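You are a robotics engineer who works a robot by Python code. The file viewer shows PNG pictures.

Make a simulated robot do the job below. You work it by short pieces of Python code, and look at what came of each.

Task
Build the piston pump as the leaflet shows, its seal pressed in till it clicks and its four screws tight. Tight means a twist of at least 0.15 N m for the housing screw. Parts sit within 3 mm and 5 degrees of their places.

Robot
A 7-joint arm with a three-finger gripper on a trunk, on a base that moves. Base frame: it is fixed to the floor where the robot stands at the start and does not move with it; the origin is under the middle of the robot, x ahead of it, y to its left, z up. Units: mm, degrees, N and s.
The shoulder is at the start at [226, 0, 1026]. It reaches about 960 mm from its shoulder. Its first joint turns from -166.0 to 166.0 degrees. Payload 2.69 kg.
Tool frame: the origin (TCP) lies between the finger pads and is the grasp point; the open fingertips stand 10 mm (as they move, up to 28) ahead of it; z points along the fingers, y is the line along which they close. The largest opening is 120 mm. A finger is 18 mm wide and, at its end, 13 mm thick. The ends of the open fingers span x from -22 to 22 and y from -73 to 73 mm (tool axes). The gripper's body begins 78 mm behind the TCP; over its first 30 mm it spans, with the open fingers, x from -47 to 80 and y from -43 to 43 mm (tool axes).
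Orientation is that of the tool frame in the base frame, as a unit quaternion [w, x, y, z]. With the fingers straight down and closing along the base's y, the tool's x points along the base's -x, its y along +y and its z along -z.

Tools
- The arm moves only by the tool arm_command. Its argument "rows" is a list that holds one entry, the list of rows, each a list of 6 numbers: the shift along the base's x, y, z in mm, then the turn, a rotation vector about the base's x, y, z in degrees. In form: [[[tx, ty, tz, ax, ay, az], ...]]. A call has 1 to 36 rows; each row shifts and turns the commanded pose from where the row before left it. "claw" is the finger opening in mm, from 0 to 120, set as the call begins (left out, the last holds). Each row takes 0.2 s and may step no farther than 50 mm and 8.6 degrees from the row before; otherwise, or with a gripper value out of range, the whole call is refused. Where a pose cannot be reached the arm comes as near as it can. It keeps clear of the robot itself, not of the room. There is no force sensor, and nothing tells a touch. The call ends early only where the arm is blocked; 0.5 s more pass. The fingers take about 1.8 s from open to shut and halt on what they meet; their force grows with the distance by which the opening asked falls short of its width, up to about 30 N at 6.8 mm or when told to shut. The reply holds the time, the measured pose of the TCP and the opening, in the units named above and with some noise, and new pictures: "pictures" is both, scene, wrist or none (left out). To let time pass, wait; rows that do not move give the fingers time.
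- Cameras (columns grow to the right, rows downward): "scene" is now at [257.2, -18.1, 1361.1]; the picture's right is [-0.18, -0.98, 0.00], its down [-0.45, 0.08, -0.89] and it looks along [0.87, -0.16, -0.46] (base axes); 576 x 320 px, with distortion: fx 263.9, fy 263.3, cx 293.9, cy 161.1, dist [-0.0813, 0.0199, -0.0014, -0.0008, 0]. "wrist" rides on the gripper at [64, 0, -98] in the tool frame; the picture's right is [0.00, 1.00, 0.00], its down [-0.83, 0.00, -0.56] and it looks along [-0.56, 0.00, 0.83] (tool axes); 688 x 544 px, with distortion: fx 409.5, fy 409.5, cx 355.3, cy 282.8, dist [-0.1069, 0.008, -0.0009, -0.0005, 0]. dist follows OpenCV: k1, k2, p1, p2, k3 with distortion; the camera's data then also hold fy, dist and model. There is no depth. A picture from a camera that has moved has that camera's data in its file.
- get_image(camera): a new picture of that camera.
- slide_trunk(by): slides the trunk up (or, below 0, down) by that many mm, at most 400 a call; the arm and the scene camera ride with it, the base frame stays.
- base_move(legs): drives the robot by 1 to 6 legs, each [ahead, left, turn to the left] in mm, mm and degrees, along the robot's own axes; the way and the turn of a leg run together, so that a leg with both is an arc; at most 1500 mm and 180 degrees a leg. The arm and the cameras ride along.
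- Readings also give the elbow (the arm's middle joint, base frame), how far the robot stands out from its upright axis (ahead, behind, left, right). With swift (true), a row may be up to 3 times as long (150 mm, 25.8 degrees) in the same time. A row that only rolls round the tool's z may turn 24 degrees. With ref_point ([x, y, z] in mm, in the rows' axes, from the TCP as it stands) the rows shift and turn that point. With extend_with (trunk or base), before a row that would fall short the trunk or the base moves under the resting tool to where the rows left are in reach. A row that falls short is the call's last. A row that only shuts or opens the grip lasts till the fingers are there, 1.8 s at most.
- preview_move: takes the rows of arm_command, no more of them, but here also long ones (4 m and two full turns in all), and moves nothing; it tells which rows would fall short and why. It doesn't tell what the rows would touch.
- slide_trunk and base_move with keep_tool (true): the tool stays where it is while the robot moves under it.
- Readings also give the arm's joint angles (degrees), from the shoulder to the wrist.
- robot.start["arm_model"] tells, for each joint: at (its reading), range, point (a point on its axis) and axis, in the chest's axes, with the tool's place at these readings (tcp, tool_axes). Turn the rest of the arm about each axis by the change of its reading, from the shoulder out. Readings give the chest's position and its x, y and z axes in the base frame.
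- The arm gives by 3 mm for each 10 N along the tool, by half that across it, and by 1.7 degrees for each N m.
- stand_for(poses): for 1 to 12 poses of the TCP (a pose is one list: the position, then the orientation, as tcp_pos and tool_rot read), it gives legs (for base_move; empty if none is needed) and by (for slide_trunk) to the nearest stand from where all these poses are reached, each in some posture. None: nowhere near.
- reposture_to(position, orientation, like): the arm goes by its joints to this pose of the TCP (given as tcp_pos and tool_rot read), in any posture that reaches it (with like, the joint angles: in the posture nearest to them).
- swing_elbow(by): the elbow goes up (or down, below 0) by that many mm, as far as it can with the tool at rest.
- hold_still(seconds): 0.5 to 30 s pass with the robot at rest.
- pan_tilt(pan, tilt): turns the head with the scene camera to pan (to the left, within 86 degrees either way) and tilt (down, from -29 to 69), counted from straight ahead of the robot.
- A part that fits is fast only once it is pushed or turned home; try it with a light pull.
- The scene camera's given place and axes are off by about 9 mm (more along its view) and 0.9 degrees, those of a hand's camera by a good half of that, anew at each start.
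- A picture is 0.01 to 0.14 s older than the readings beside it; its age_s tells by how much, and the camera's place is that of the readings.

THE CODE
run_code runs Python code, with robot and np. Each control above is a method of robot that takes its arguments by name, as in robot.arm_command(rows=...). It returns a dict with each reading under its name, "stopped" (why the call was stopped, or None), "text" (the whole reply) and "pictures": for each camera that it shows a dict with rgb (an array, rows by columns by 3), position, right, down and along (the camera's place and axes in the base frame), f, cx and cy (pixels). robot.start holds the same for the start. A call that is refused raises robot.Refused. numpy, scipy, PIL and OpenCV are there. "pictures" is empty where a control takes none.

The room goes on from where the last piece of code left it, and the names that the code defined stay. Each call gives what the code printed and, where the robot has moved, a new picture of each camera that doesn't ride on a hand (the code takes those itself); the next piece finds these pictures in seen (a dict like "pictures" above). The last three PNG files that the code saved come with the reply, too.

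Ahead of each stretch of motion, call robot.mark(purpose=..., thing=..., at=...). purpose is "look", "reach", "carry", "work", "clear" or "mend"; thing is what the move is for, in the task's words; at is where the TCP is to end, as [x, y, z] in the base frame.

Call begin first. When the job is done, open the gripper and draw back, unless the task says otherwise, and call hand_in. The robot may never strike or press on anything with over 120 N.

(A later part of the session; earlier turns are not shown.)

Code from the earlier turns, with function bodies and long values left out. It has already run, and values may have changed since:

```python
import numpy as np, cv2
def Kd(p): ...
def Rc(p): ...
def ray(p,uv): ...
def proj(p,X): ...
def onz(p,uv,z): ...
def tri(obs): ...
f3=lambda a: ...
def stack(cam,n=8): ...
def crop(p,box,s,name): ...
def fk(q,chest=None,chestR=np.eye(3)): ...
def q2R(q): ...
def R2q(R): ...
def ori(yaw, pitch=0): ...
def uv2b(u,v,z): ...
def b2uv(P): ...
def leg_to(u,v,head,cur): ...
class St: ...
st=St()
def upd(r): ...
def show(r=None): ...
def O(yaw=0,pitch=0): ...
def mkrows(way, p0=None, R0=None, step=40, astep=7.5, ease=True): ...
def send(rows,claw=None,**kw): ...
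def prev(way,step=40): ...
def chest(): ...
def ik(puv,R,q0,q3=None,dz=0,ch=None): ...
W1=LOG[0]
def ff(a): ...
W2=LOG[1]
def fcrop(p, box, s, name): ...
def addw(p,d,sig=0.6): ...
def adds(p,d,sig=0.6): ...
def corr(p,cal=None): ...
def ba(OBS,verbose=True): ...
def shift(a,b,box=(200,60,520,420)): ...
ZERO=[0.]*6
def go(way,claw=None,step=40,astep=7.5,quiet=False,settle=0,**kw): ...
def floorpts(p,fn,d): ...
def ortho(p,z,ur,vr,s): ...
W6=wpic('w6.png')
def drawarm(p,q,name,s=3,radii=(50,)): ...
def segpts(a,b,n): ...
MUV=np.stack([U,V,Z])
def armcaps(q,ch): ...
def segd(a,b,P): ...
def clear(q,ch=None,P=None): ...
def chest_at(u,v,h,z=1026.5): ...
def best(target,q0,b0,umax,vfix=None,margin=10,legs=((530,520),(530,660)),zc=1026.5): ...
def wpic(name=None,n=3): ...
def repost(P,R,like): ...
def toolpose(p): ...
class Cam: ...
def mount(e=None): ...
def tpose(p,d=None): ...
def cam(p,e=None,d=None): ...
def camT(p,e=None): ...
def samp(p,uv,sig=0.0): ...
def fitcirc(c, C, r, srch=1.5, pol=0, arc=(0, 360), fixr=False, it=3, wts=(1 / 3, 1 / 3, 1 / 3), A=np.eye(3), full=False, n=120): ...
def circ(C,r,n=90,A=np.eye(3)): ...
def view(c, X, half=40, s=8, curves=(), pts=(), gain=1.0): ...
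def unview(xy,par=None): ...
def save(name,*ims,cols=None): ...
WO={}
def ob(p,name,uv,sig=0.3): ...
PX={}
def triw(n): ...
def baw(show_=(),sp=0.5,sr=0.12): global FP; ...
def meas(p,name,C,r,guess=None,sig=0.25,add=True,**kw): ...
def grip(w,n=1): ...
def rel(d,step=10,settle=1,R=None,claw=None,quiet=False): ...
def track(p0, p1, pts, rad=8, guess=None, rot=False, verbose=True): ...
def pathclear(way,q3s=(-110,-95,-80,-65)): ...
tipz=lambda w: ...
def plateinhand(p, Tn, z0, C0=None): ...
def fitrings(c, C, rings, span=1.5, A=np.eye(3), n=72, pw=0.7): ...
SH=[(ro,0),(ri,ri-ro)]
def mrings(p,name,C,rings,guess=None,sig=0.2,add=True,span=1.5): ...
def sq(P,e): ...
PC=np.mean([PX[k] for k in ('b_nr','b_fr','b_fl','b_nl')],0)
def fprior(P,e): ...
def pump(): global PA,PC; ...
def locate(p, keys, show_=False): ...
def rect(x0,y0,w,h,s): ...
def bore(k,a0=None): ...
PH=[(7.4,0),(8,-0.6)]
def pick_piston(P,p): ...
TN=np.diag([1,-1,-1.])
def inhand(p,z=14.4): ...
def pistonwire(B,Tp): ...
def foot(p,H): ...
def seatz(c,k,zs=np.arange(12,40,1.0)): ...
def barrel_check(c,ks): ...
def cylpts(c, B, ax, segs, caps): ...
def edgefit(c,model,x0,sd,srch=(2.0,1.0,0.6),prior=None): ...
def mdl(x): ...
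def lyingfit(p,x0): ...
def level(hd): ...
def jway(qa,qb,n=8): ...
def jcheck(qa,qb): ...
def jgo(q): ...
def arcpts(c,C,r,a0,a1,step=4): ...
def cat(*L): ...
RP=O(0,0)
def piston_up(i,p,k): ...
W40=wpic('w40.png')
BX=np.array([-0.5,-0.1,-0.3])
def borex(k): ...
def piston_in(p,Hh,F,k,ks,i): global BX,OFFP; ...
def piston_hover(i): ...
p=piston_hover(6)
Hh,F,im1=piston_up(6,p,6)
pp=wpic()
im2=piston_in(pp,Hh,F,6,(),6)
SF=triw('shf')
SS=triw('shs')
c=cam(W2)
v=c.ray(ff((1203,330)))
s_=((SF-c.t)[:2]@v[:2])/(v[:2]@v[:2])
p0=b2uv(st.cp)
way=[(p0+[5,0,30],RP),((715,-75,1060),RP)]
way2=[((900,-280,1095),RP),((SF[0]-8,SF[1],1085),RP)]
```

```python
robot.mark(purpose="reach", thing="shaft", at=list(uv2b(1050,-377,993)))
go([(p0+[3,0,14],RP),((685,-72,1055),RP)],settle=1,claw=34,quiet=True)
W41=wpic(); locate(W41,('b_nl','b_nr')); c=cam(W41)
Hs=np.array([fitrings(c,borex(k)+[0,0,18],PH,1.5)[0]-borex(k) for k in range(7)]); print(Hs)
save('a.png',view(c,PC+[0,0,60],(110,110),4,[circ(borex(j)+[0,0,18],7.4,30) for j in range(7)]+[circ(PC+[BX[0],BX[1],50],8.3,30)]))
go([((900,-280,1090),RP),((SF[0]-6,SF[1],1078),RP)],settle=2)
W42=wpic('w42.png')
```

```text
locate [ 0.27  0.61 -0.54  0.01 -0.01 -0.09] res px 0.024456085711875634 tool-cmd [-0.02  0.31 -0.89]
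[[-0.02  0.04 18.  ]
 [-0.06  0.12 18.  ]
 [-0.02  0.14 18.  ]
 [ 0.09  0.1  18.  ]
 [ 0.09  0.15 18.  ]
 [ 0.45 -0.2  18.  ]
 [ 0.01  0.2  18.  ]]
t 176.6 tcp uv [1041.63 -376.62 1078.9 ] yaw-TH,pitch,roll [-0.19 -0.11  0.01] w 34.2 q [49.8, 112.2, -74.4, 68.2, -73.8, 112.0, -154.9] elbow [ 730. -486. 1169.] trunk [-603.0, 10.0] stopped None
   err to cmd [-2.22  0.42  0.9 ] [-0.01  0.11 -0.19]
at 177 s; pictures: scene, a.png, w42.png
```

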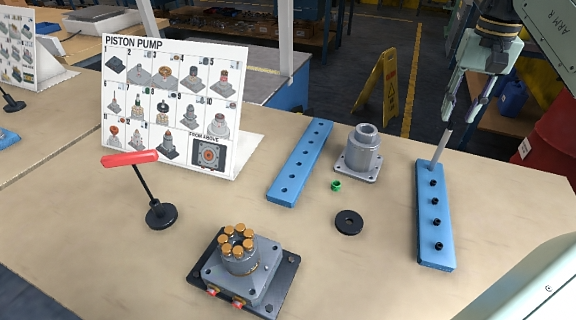

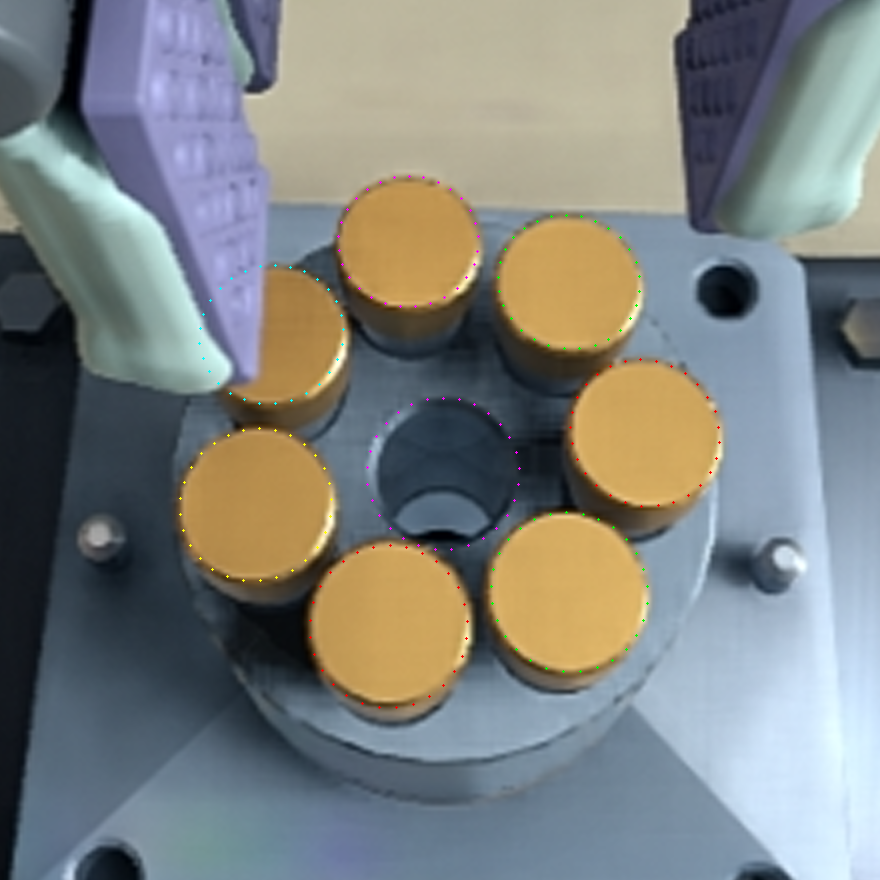

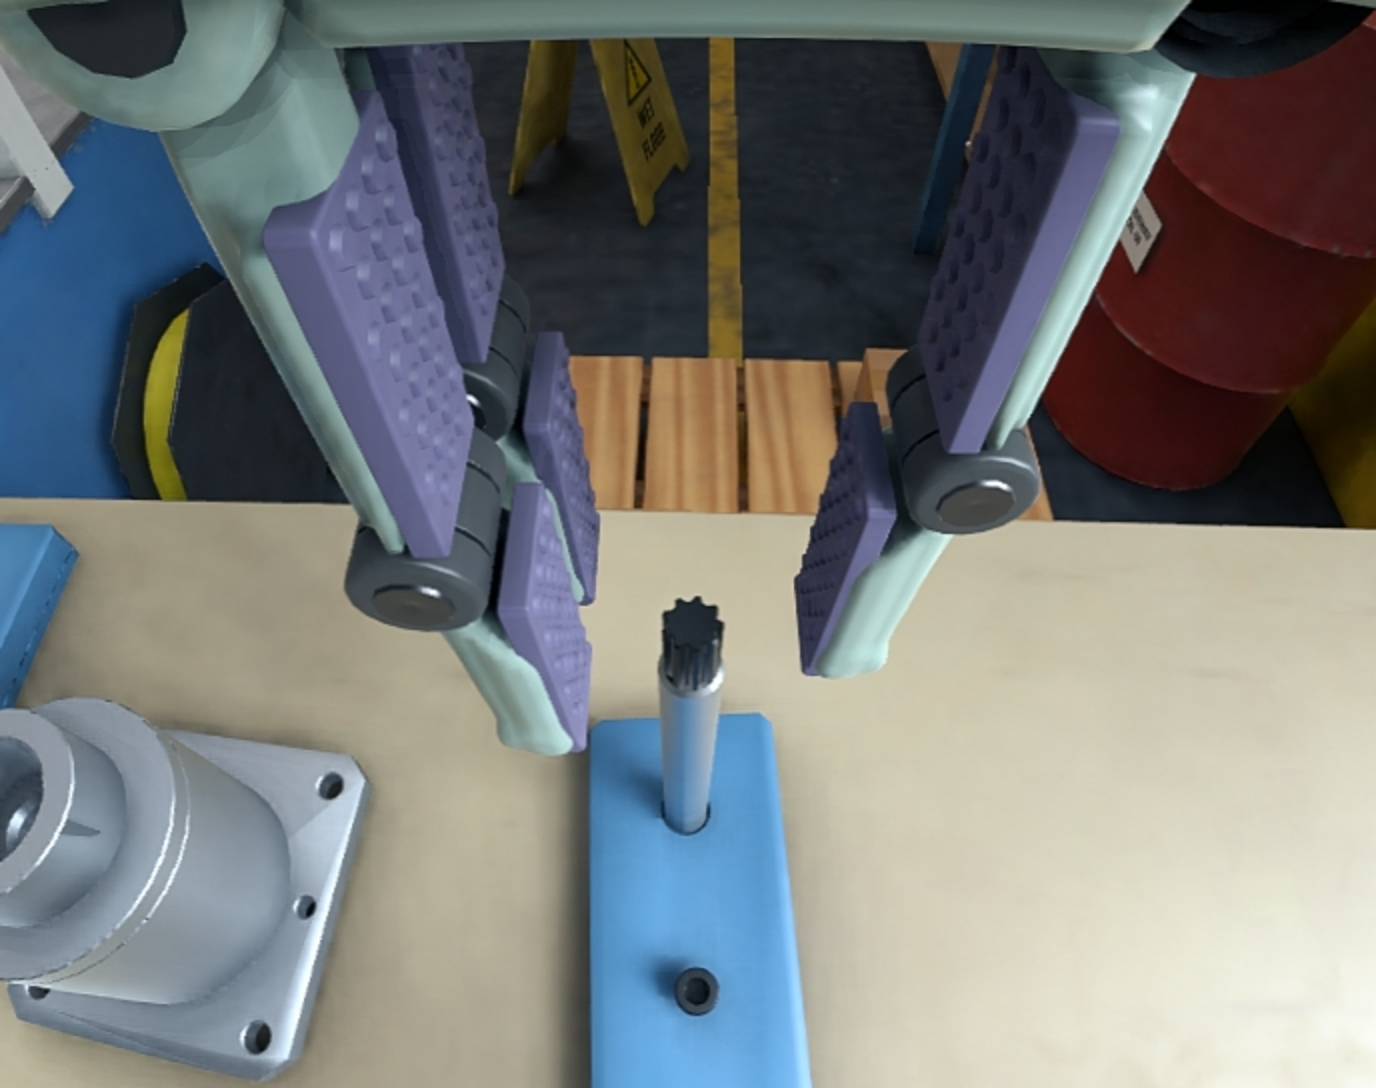

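```python
ims=[mrings(W42,'hh_fr',PX['hh_fr'],SH,span=3),mrings(W42,'hh_r',PX['hh_r'],[(4,0),(3.2,-.8)],span=3,sig=0.4),mrings(W42,'sc4',PX['sc4'],[(6.3,0),(7,-0.7)],(697,989),sig=0.3)]
baw(('sc4','hh_fr'))
c=cam(W42); print(tpose(W42)[0]-b2uv(st.cp))
Cf,rf,q=fitcirc(c,c.on(ff((686,812)),896),8.2,srch=1.2,arc=[(70,290)],pol=1); print(Cf,2*rf,q)
for z in (1030,1034,1038):
    Ct_=c.on(ff((692,623)),z); print(Ct_, np.linalg.norm(c.on(ff((662,622)),z)-c.on(ff((724,624)),z)))
for z in (1008,1012,1016):
    Cs,rs,q=fitcirc(c,c.on(ff((691,668)),z),7,srch=1,arc=[(100,260)]); print(Cs,2*rs)
save('a.png',view(c,[Cf[0],Cf[1],990],(40,80),7,[circ(Cf,rf,40),circ([Cf[0],Cf[1],1012],7,40),circ([Cf[0],Cf[1],1034],6,40)]),*ims)
```

```text
72 hh_fr [1057.84 -250.37  887.57] 17.6
72 hh_r [1016.71 -250.15  887.58] 17.2
72 sc4 [ 994.36 -379.76  902.88] 13.1
mount [-1.45  3.    1.31  0.05  0.83  0.11] sd [0.24 0.19 0.46 0.06 0.06 0.04] fing [ 7.97  8.58 13.12  1.1 ] fing res 1.06
sc4 [ 994.36 -379.94  904.31] [0.41 0.39 1.11]
hh_fr [1057.62 -250.8   889.12] [0.33 0.32 0.76]
[-0.89 -0.09  0.13]
[1050.06 -377.12  896.  ] 16.544483734233108 0.05539807872744654
[1052.92 -377.04 1030.  ] 12.182946787622111
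[1050.92 -376.96 1034.  ] 11.846674794088205
[1048.92 -376.87 1038.  ] 11.510402800554235
[1053.23 -377.09 1008.  ] 14.805588873655022
[1051.49 -377.02 1012.  ] 14.448907709935662
[1049.75 -376.94 1016.  ] 14.094306704906238
at 177 s; pictures: none, as the robot has not moved
```

```python
pump(); ZB=PC[2]+50
off=tpose(W42)[0]-b2uv(st.cp); g=np.array([1050.1,-377.1-0.6,994])-off
go([(g+[0,0,66],RP),(g,RP)],step=25,settle=0,quiet=True)
grip(5)
a=wpic()
robot.mark(purpose="carry", thing="shaft", at=list(uv2b(671,-69,1025)))
rel((0,0,26),step=8,settle=1)
W43=wpic('w43.png')
ct=camT(W43)
for z in (107,109,111):
    F,s=fitrings(ct,[0,0.5,z],[(7,0,[(-80,80)])],3.0,A=TN); print(F,s)
save('a.png',view(camT(a),(0,0,70),(40,90),6,[circ([0,.6,z],7,40) for z in (0,30,60,97)]),view(ct,(0,0,70),(40,90),6,[circ([0,.6,z],7,40) for z in (0,30,60,109)]))
```

```text
pump [671.47 -68.75 921.01] -1.561087194925147 81.90211899027325
grip 13.2 t 179.0 err [-0.65  0.3  -0.77]
t 180.3 tcp uv [1050.54 -377.34 1018.3 ] yaw-TH,pitch,roll [-0.19 -0.01 -0.11] w 13.2 q [51.3, 107.4, -76.7, 73.8, -76.4, 107.1, -153.0] elbow [ 728. -500. 1142.] trunk [-603.0, 10.0] stopped None
   err to cmd [-0.45  0.27 -1.57] [-0.11 -0.01 -0.19]
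[  1.28   1.22 107.  ] 18.522415161132812
[  0.75   1.17 109.  ] 18.579696655273438
[  0.22   1.17 111.  ] 18.564632415771484
at 180 s; pictures: scene, w43.png, a.png
```

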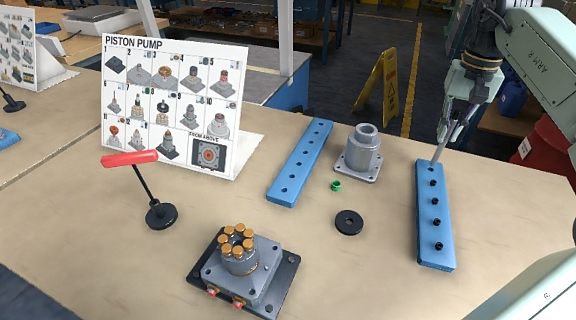

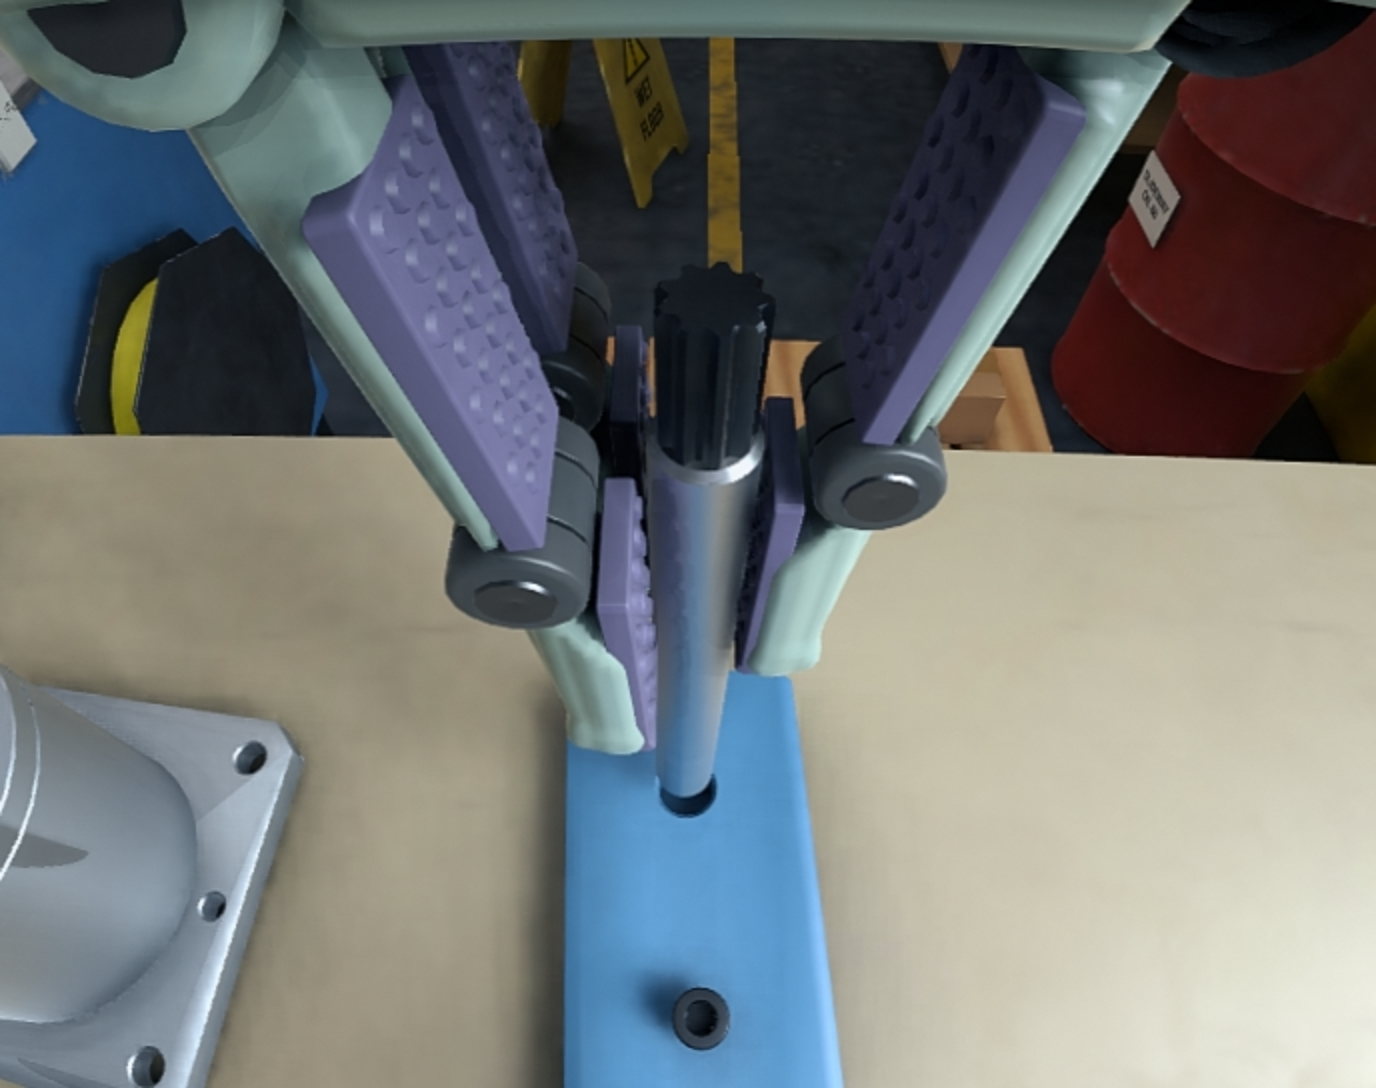

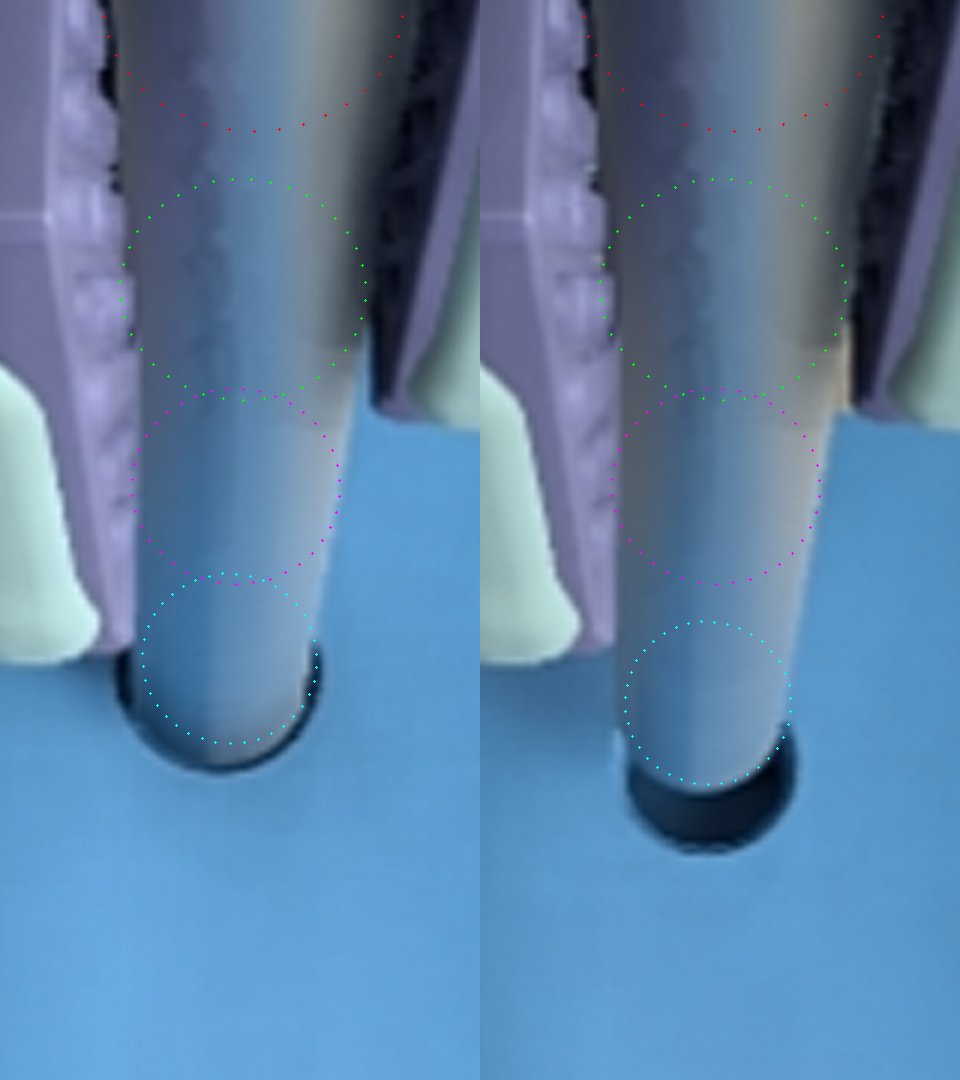

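```python
FS=np.array([0.9,1.17,108.5]); T=MUV@RP.as_matrix(); BCc=PC+[BX[0],BX[1],50]
P=BCc+[0,0,24]-T@FS-[0,0.3,0]; print(P)
go([(b2uv(st.cp)+[-10,3,30],RP),((900,-280,1095),RP),(P+[35,-35,6],RP),(P,RP)],settle=2)
W44=wpic('w44.png'); locate(W44,('b_nl','b_nr')); c=cam(W44); t,R=tpose(W44)
F2,s=fitrings(camT(W44),FS,[(7,0,[(-80,80)])],1.5,A=TN); print(F2,s)
Hs=np.array([fitrings(c,borex(k)+[0,0,18],PH,1.5)[0]-borex(k) for k in (0,4,5,6)]); print(Hs)
print('foot - bore',t+R@FS-BCc)
```

```text
[ 671.59  -70.44 1103.51]
t 183.6 tcp uv [ 671.48  -68.95 1102.7 ] yaw-TH,pitch,roll [-0.19 -0.01 -0.11] w 13.2 q [32.8, 118.5, -45.7, 122.6, -40.7, 105.1, -71.0] elbow [ 759. -400. 1220.] trunk [-603.0, 10.0] stopped None
   err to cmd [-0.11  1.49 -0.81] [-0.11 -0.01 -0.19]
locate [ 0.07  0.13 -1.55  0.   -0.01 -0.07] res px 0.07403758661598658 tool-cmd [-0.12  0.53 -1.86]
[  0.43   1.25 108.5 ] 13.515605926513672
[[-0.35  0.12 18.  ]
 [-0.4  -0.06 18.  ]
 [ 0.23 -0.01 18.  ]
 [-0.24  0.47 18.  ]]
foot - bore [-0.12  0.07 22.13]
at 184 s; pictures: scene, w44.png
```

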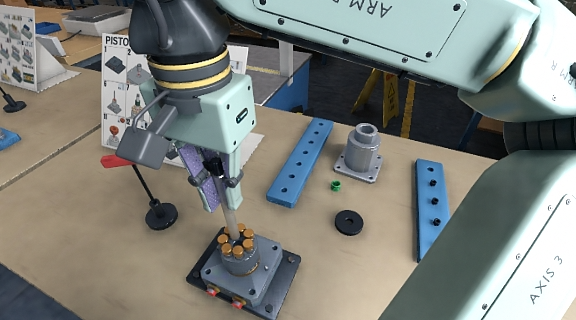

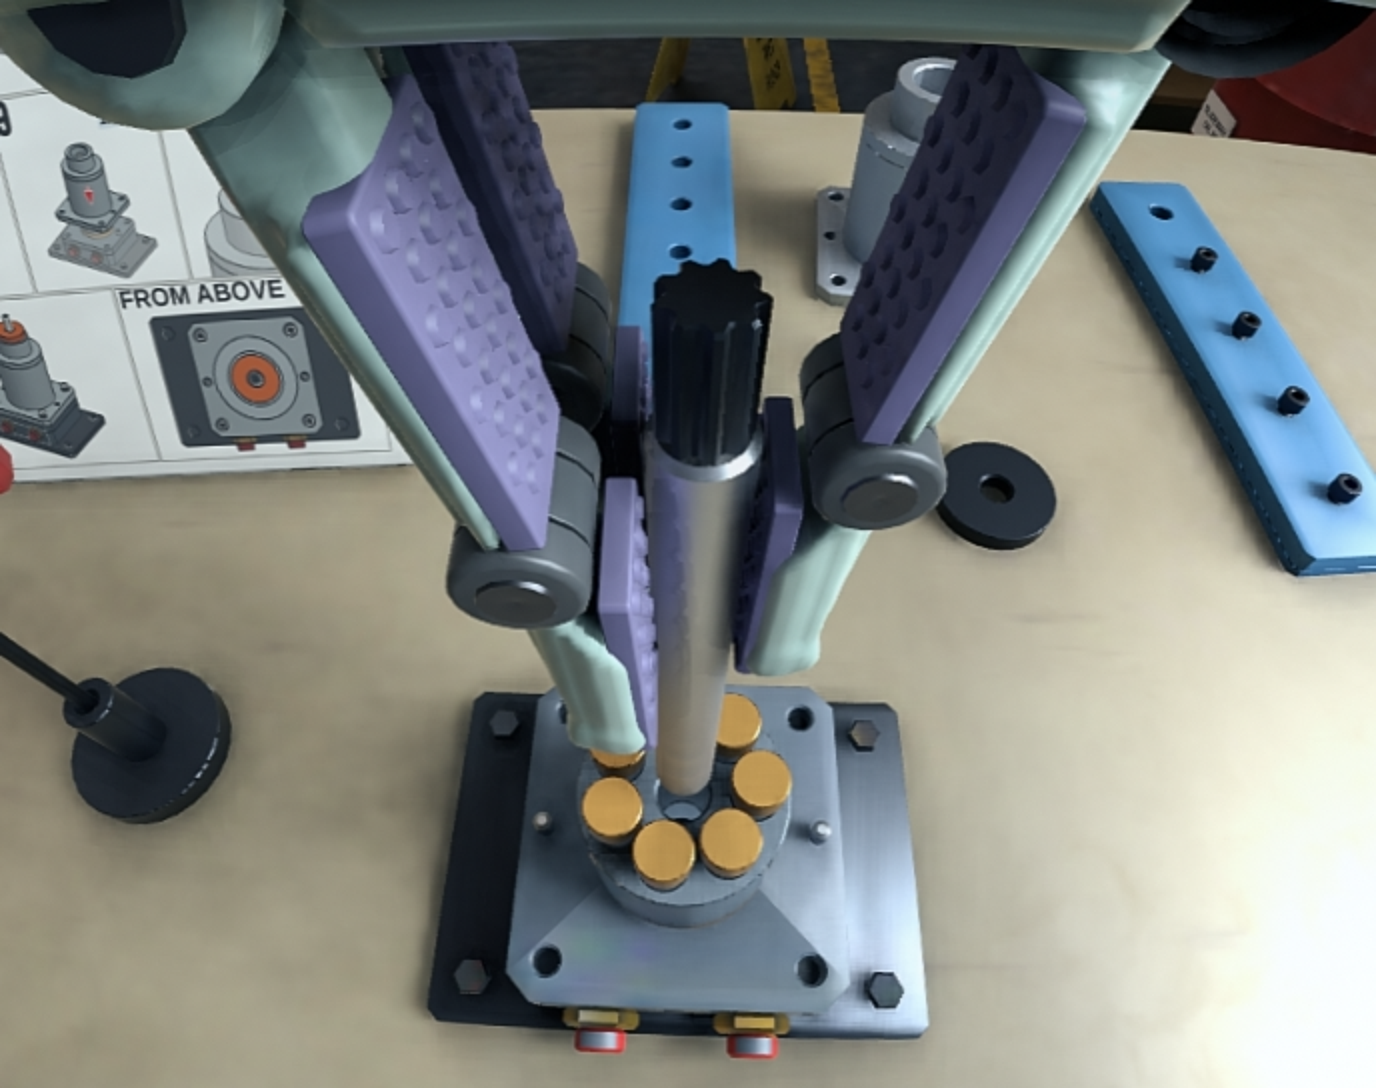

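```python
import inspect
W45=wpic('w45.png',4); show()
```

```text
t 183.6 tcp uv [ 671.48  -68.95 1102.7 ] yaw-TH,pitch,roll [-0.19 -0.01 -0.11] w 13.2 q [32.8, 118.5, -45.7, 122.6, -40.7, 105.1, -71.0] elbow [ 759. -400. 1220.] trunk [-603.0, 10.0] stopped None
at 184 s; pictures: w45.png
```

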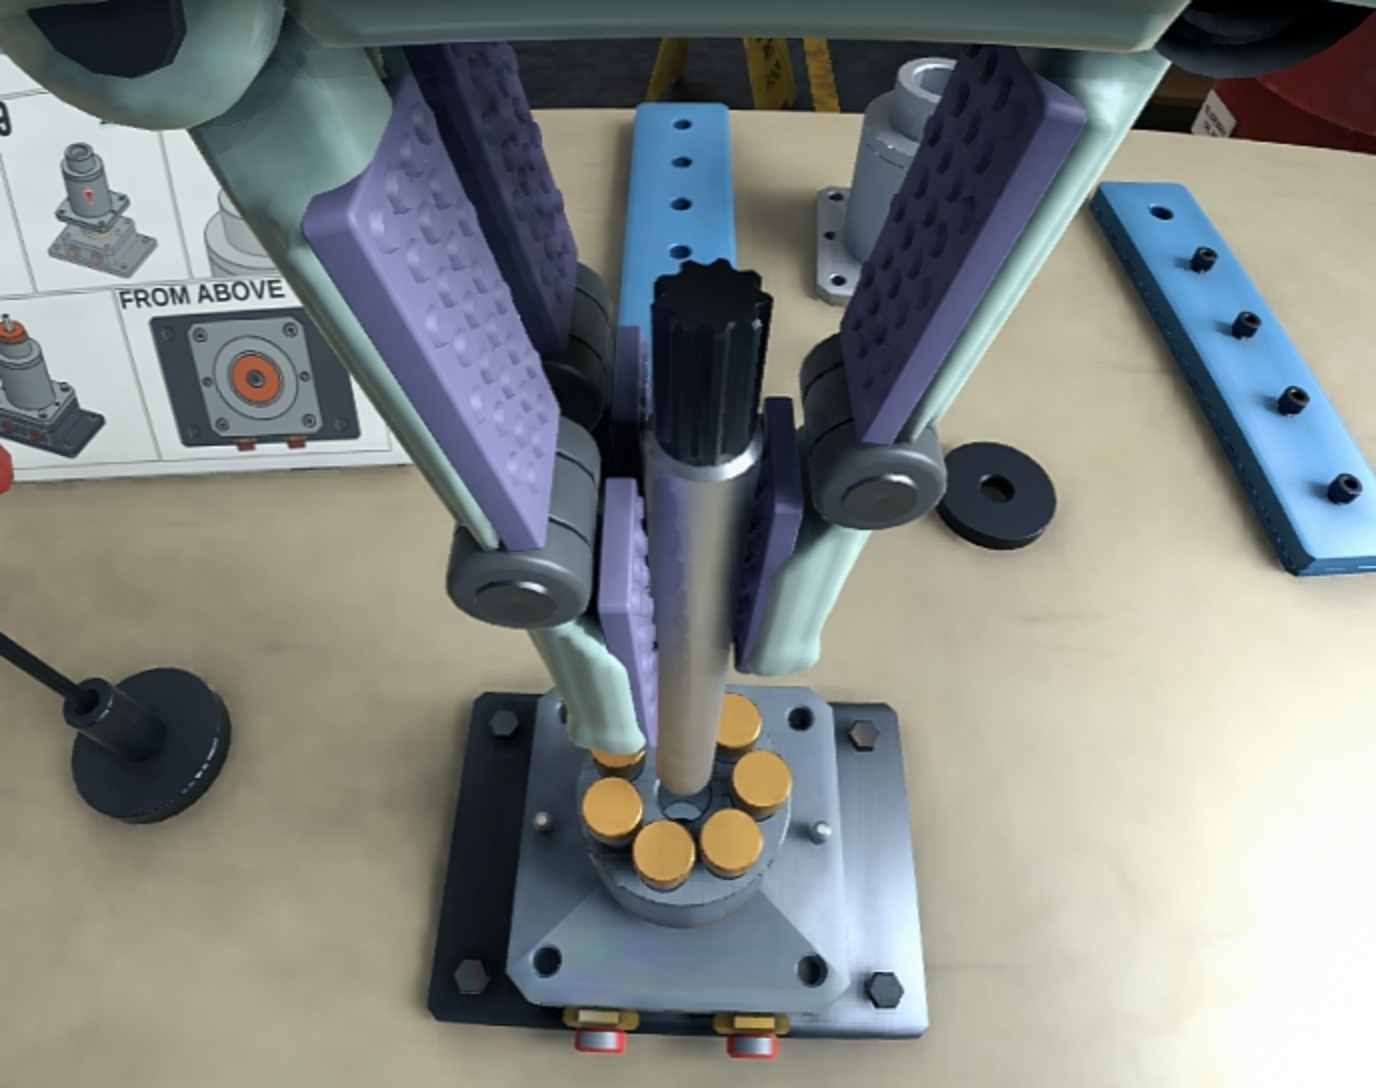

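```python
robot.mark(purpose='carry',thing='shaft',at=list(map(float,uv2b(671.4,-70.44,1024))))
rel([-0.2,0,-32],step=9,settle=2)
W46=wpic('w46.png',3); locate(W46,['b_nr','b_nl'])
```

```text
t 185.1 tcp uv [ 670.48  -69.98 1070.2 ] yaw-TH,pitch,roll [-0.19 -0.01 -0.11] w 12.6 q [33.1, 116.3, -48.3, 127.1, -43.1, 102.1, -70.1] elbow [ 767. -404. 1205.] trunk [-603.0, 10.0] stopped None
   err to cmd [-0.91  0.46 -1.31] [-0.11 -0.01 -0.19]
locate [ 0.43  0.68 -0.72  0.01 -0.01  0.03] res px 0.031856844417632146 tool-cmd [ 0.26  0.7  -1.74]
at 185 s; pictures: scene, w46.png
```

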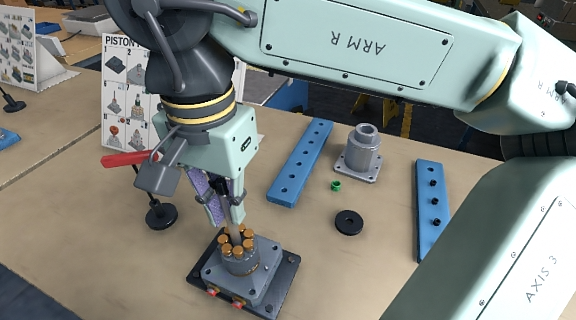

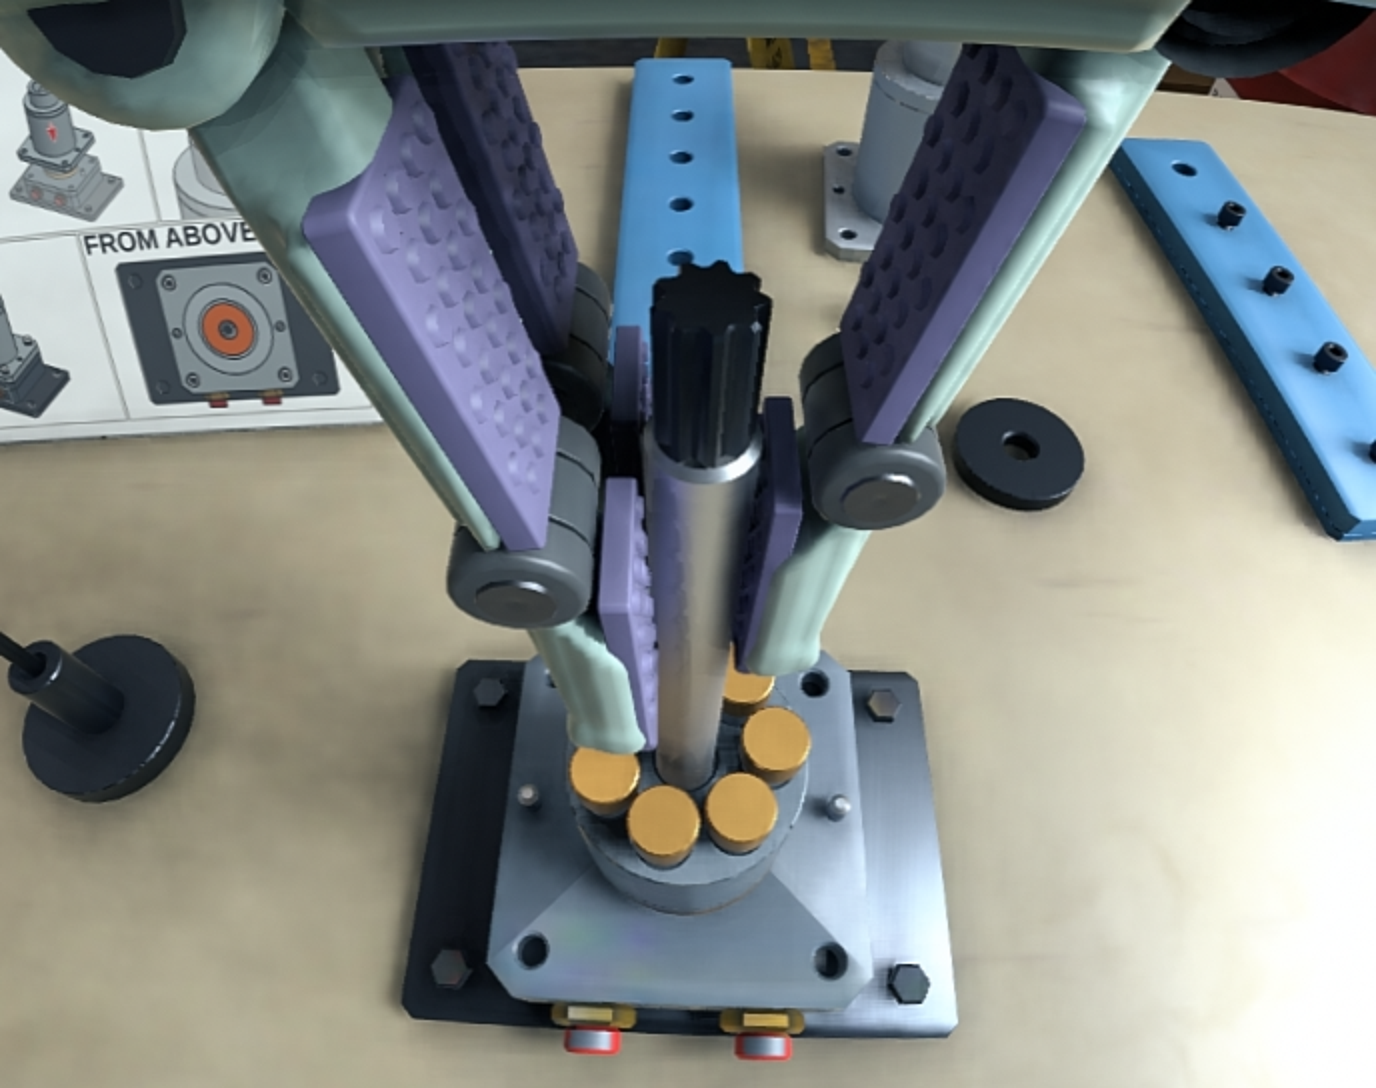

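```python
rel([0.1,-0.1,-38],step=9,settle=2)
W47=wpic('w47.png',3); locate(W47,['b_nr','b_nl'])
ct=camT(W47)
print('foot z',tpose(W47)[0][2]-108.5)
```

```text
t 186.8 tcp uv [ 670.52  -69.79 1032.4 ] yaw-TH,pitch,roll [-0.19 -0.01 -0.11] w 12.6 q [33.2, 114.0, -51.9, 132.1, -46.6, 98.5, -68.9] elbow [ 772. -407. 1192.] trunk [-603.0, 10.0] stopped None
   err to cmd [-0.98  0.75 -1.11] [-0.11 -0.01 -0.19]
locate [ 0.12  0.38 -0.11  0.01 -0.   -0.02] res px 0.005326369145109311 tool-cmd [-0.52  0.65 -0.63]
foot z 924.3851358389988
at 187 s; pictures: scene, w47.png
```

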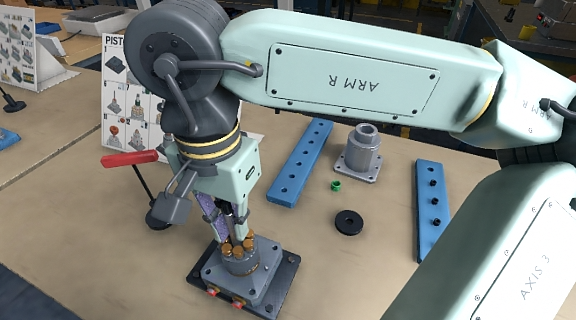

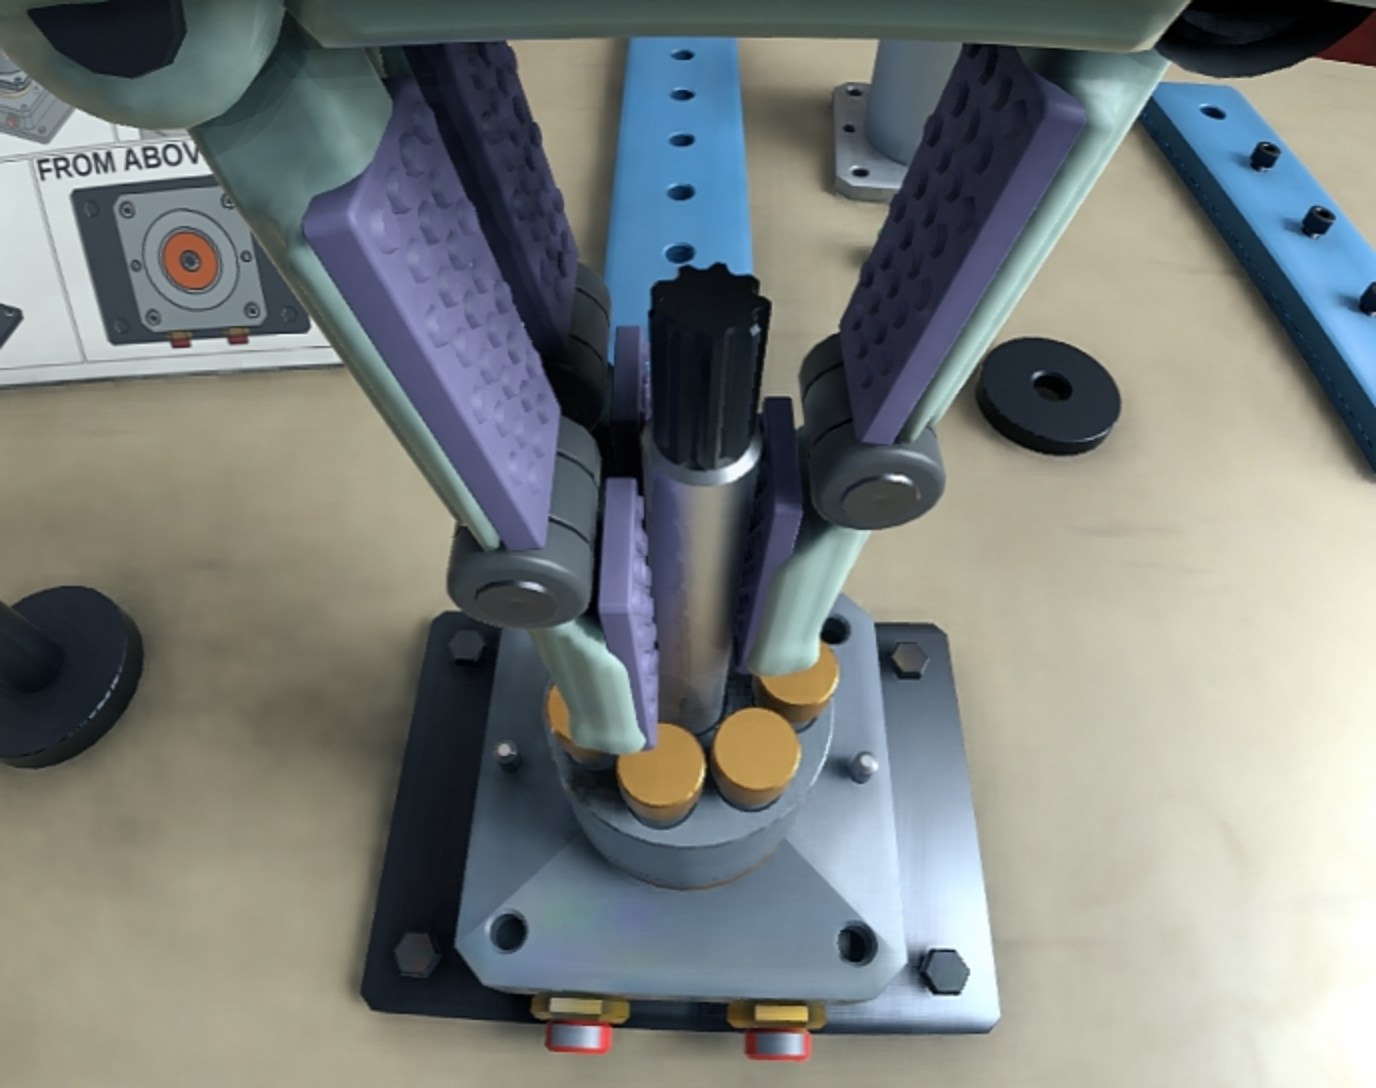

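```python
rel([0.1,0,-13],step=5,settle=2)
W48=wpic('w48.png',3); locate(W48,['b_nr','b_nl'])
print('foot z',tpose(W48)[0][2]-108.5)
a=view(camT(W47),[0,0,-35],60,4);b=view(camT(W48),[0,0,-35],60,4); save('a.png',a,b)
```

```text
t 188.1 tcp uv [ 672.03  -69.86 1020.4 ] yaw-TH,pitch,roll [-0.19 -0.    0.  ] w 12.6 q [33.4, 113.1, -53.2, 133.7, -47.9, 97.3, -68.6] elbow [ 778. -412. 1187.] trunk [-603.0, 10.0] stopped None
   err to cmd [ 0.44  0.68 -0.11] [ 0.    0.   -0.19]
locate [-0.43  0.05 -0.22  0.    0.   -0.04] res px 0.015004010874463347 tool-cmd [-0.35  0.3  -0.2 ]
foot z 911.8171753382452
at 188 s; pictures: scene, w48.png, a.png
```

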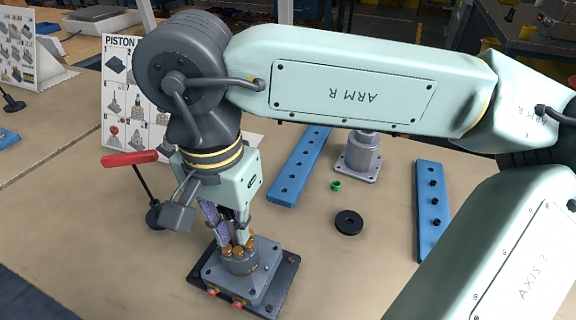

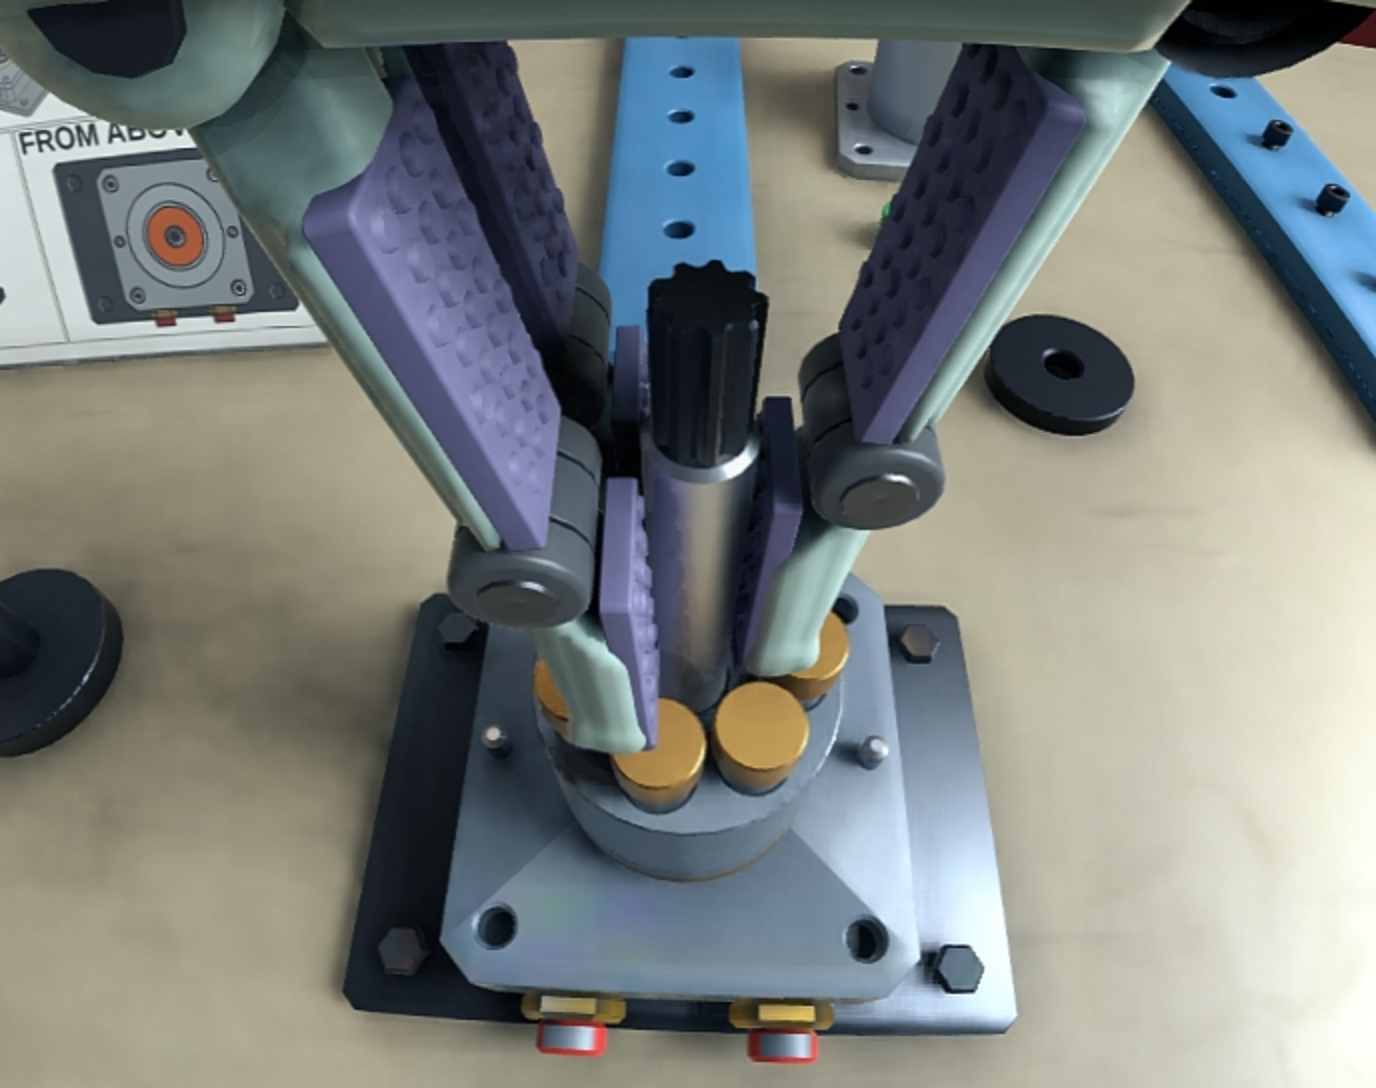

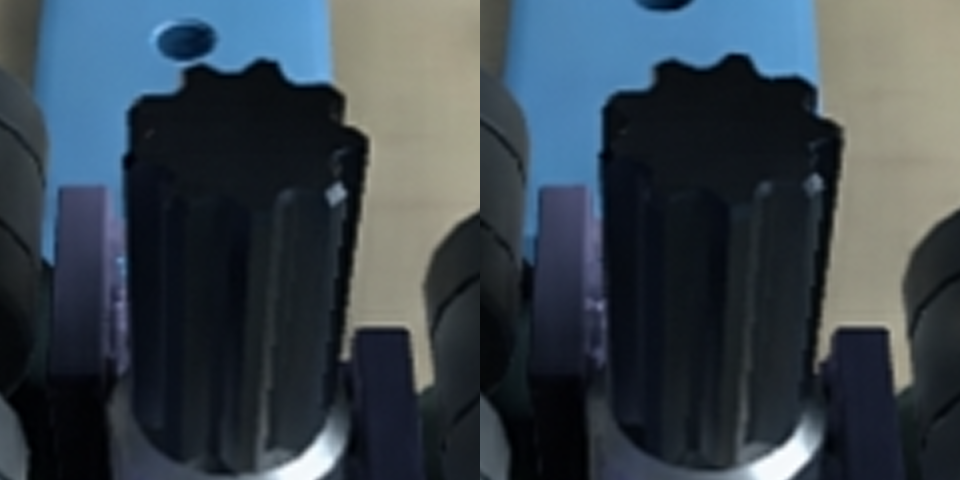

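```python
robot.mark(purpose='work',thing='shaft',at=list(map(float,uv2b(671.6,-70.5,1018))))
rel([0,0,-2.5],step=3,settle=2)
W49=wpic(None,3); locate(W49,['b_nr','b_nl'])
print('foot z',tpose(W49)[0][2]-108.5)
print(track(W48,W49,[PX['b_nr'],PX['b_nl']]))
a=view(camT(W48),[0,0,-35],60,4);b=view(camT(W49),[0,0,-35],60,4); save('a.png',a,b)
```

```text
t 188.8 tcp uv [ 671.64  -69.79 1019.7 ] yaw-TH,pitch,roll [-0.19 -0.    0.  ] w 12.6 q [33.3, 113.0, -53.4, 133.8, -48.1, 97.2, -68.5] elbow [ 775. -411. 1188.] trunk [-603.0, 10.0] stopped None
   err to cmd [0.04 0.75 1.69] [ 0.    0.   -0.19]
locate [-0.48  0.52  0.24  0.01  0.01 -0.03] res px 0.009284167033001722 tool-cmd [-0.15  0.42  1.01]
foot z 910.5272466729558
cmd shift [ 0.   0.  -2.5] true minus cmd [0.1  0.14 1.31] rms 0.06
[0.1  0.14 1.31]
at 189 s; pictures: scene, a.png
```

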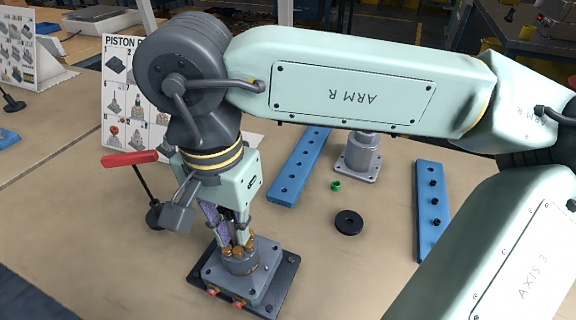

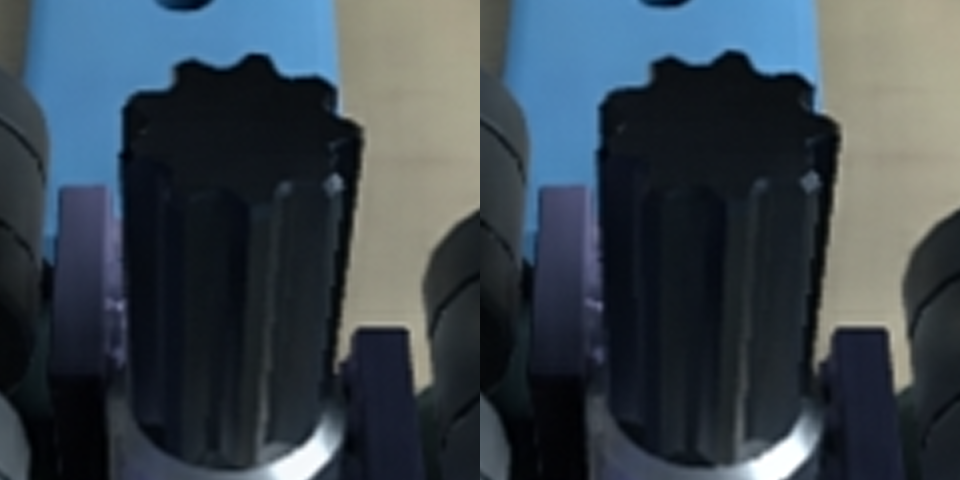

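```python
rel([0,0,-2.5],step=3,settle=2)
W50=wpic(None,3); locate(W50,['b_nr','b_nl'])
print('foot z',tpose(W50)[0][2]-108.5)
print(track(W49,W50,[PX['b_nr'],PX['b_nl']]))
a=view(camT(W49),[0,0,-35],60,4);b=view(camT(W50),[0,0,-35],60,4); save('a.png',a,b)
```

```text
t 189.5 tcp uv [ 671.56  -69.67 1019.6 ] yaw-TH,pitch,roll [-0.19  0.01  0.11] w 12.6 q [33.3, 113.0, -53.4, 133.9, -48.2, 97.1, -68.5] elbow [ 775. -411. 1188.] trunk [-603.0, 10.0] stopped None
   err to cmd [-0.04  0.87  4.09] [ 0.11  0.01 -0.19]
locate [-0.43  0.59  0.91  0.01  0.01 -0.04] res px 0.025344496648699533 tool-cmd [-0.15  0.6   3.29]
foot z 910.3086680501332
cmd shift [ 0.   0.  -2.5] true minus cmd [0.03 0.3  2.26] rms 0.07
[0.03 0.3  2.26]
at 190 s; pictures: scene, a.png
```

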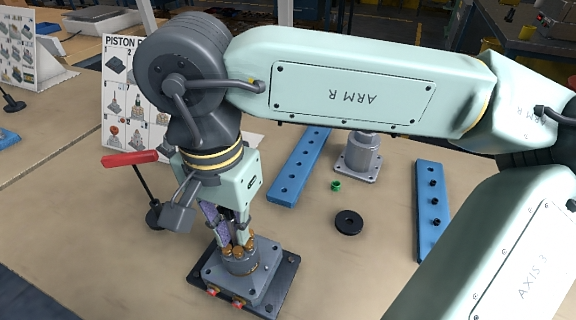

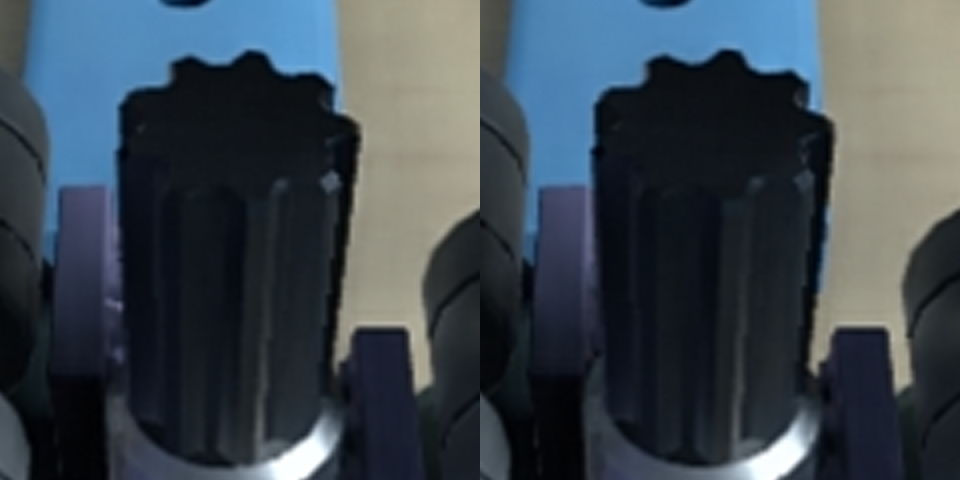

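```python
SPR=np.array([921.6,-169.6,896.9])
way=[((671.6,-70.5,1105),RP),((720,-90,1112),RP),((900,-165,1010),RP),((921.6,-170.8,960),RP)]
prev(way)
robot.mark(purpose='clear',thing='shaft',at=list(map(float,uv2b(671.6,-70.5,1105))))
send([[0,0,4.5,0,0,0],ZERO],claw=38); show()
go(way[:1],step=35)
robot.mark(purpose='reach',thing='spring',at=list(map(float,uv2b(921.6,-170.8,913))))
go(way[1:],step=42,settle=2)
W51=wpic('w51.png',3)
```

```text
12 every row is in reach
t 190.2 tcp uv [ 670.24  -70.75 1019.5 ] yaw-TH,pitch,roll [-0.19  0.01  0.11] w 38.0 q [33.6, 113.4, -53.3, 134.0, -47.8, 96.8, -68.7] elbow [ 773. -409. 1190.] trunk [-603.0, 10.0] stopped None
t 191.5 tcp uv [ 670.26  -68.42 1104.8 ] yaw-TH,pitch,roll [-0.19 -0.1   0.12] w 38.0 q [32.7, 118.6, -45.5, 122.5, -40.5, 105.1, -70.8] elbow [ 757. -398. 1220.] trunk [-603.0, 10.0] stopped None
   err to cmd [-1.34  2.08 -0.2 ] [ 0.1   0.12 -0.19]
t 193.7 tcp uv [ 921.54 -171.17  959.3 ] yaw-TH,pitch,roll [-0.19 -0.1   0.12] w 38.0 q [46.2, 103.7, -73.9, 109.7, -71.4, 100.0, -112.4] elbow [ 755. -484. 1122.] trunk [-603.0, 10.0] stopped None
   err to cmd [-0.06 -0.37 -0.7 ] [ 0.1   0.12 -0.19]
at 194 s; pictures: scene, w51.png
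```

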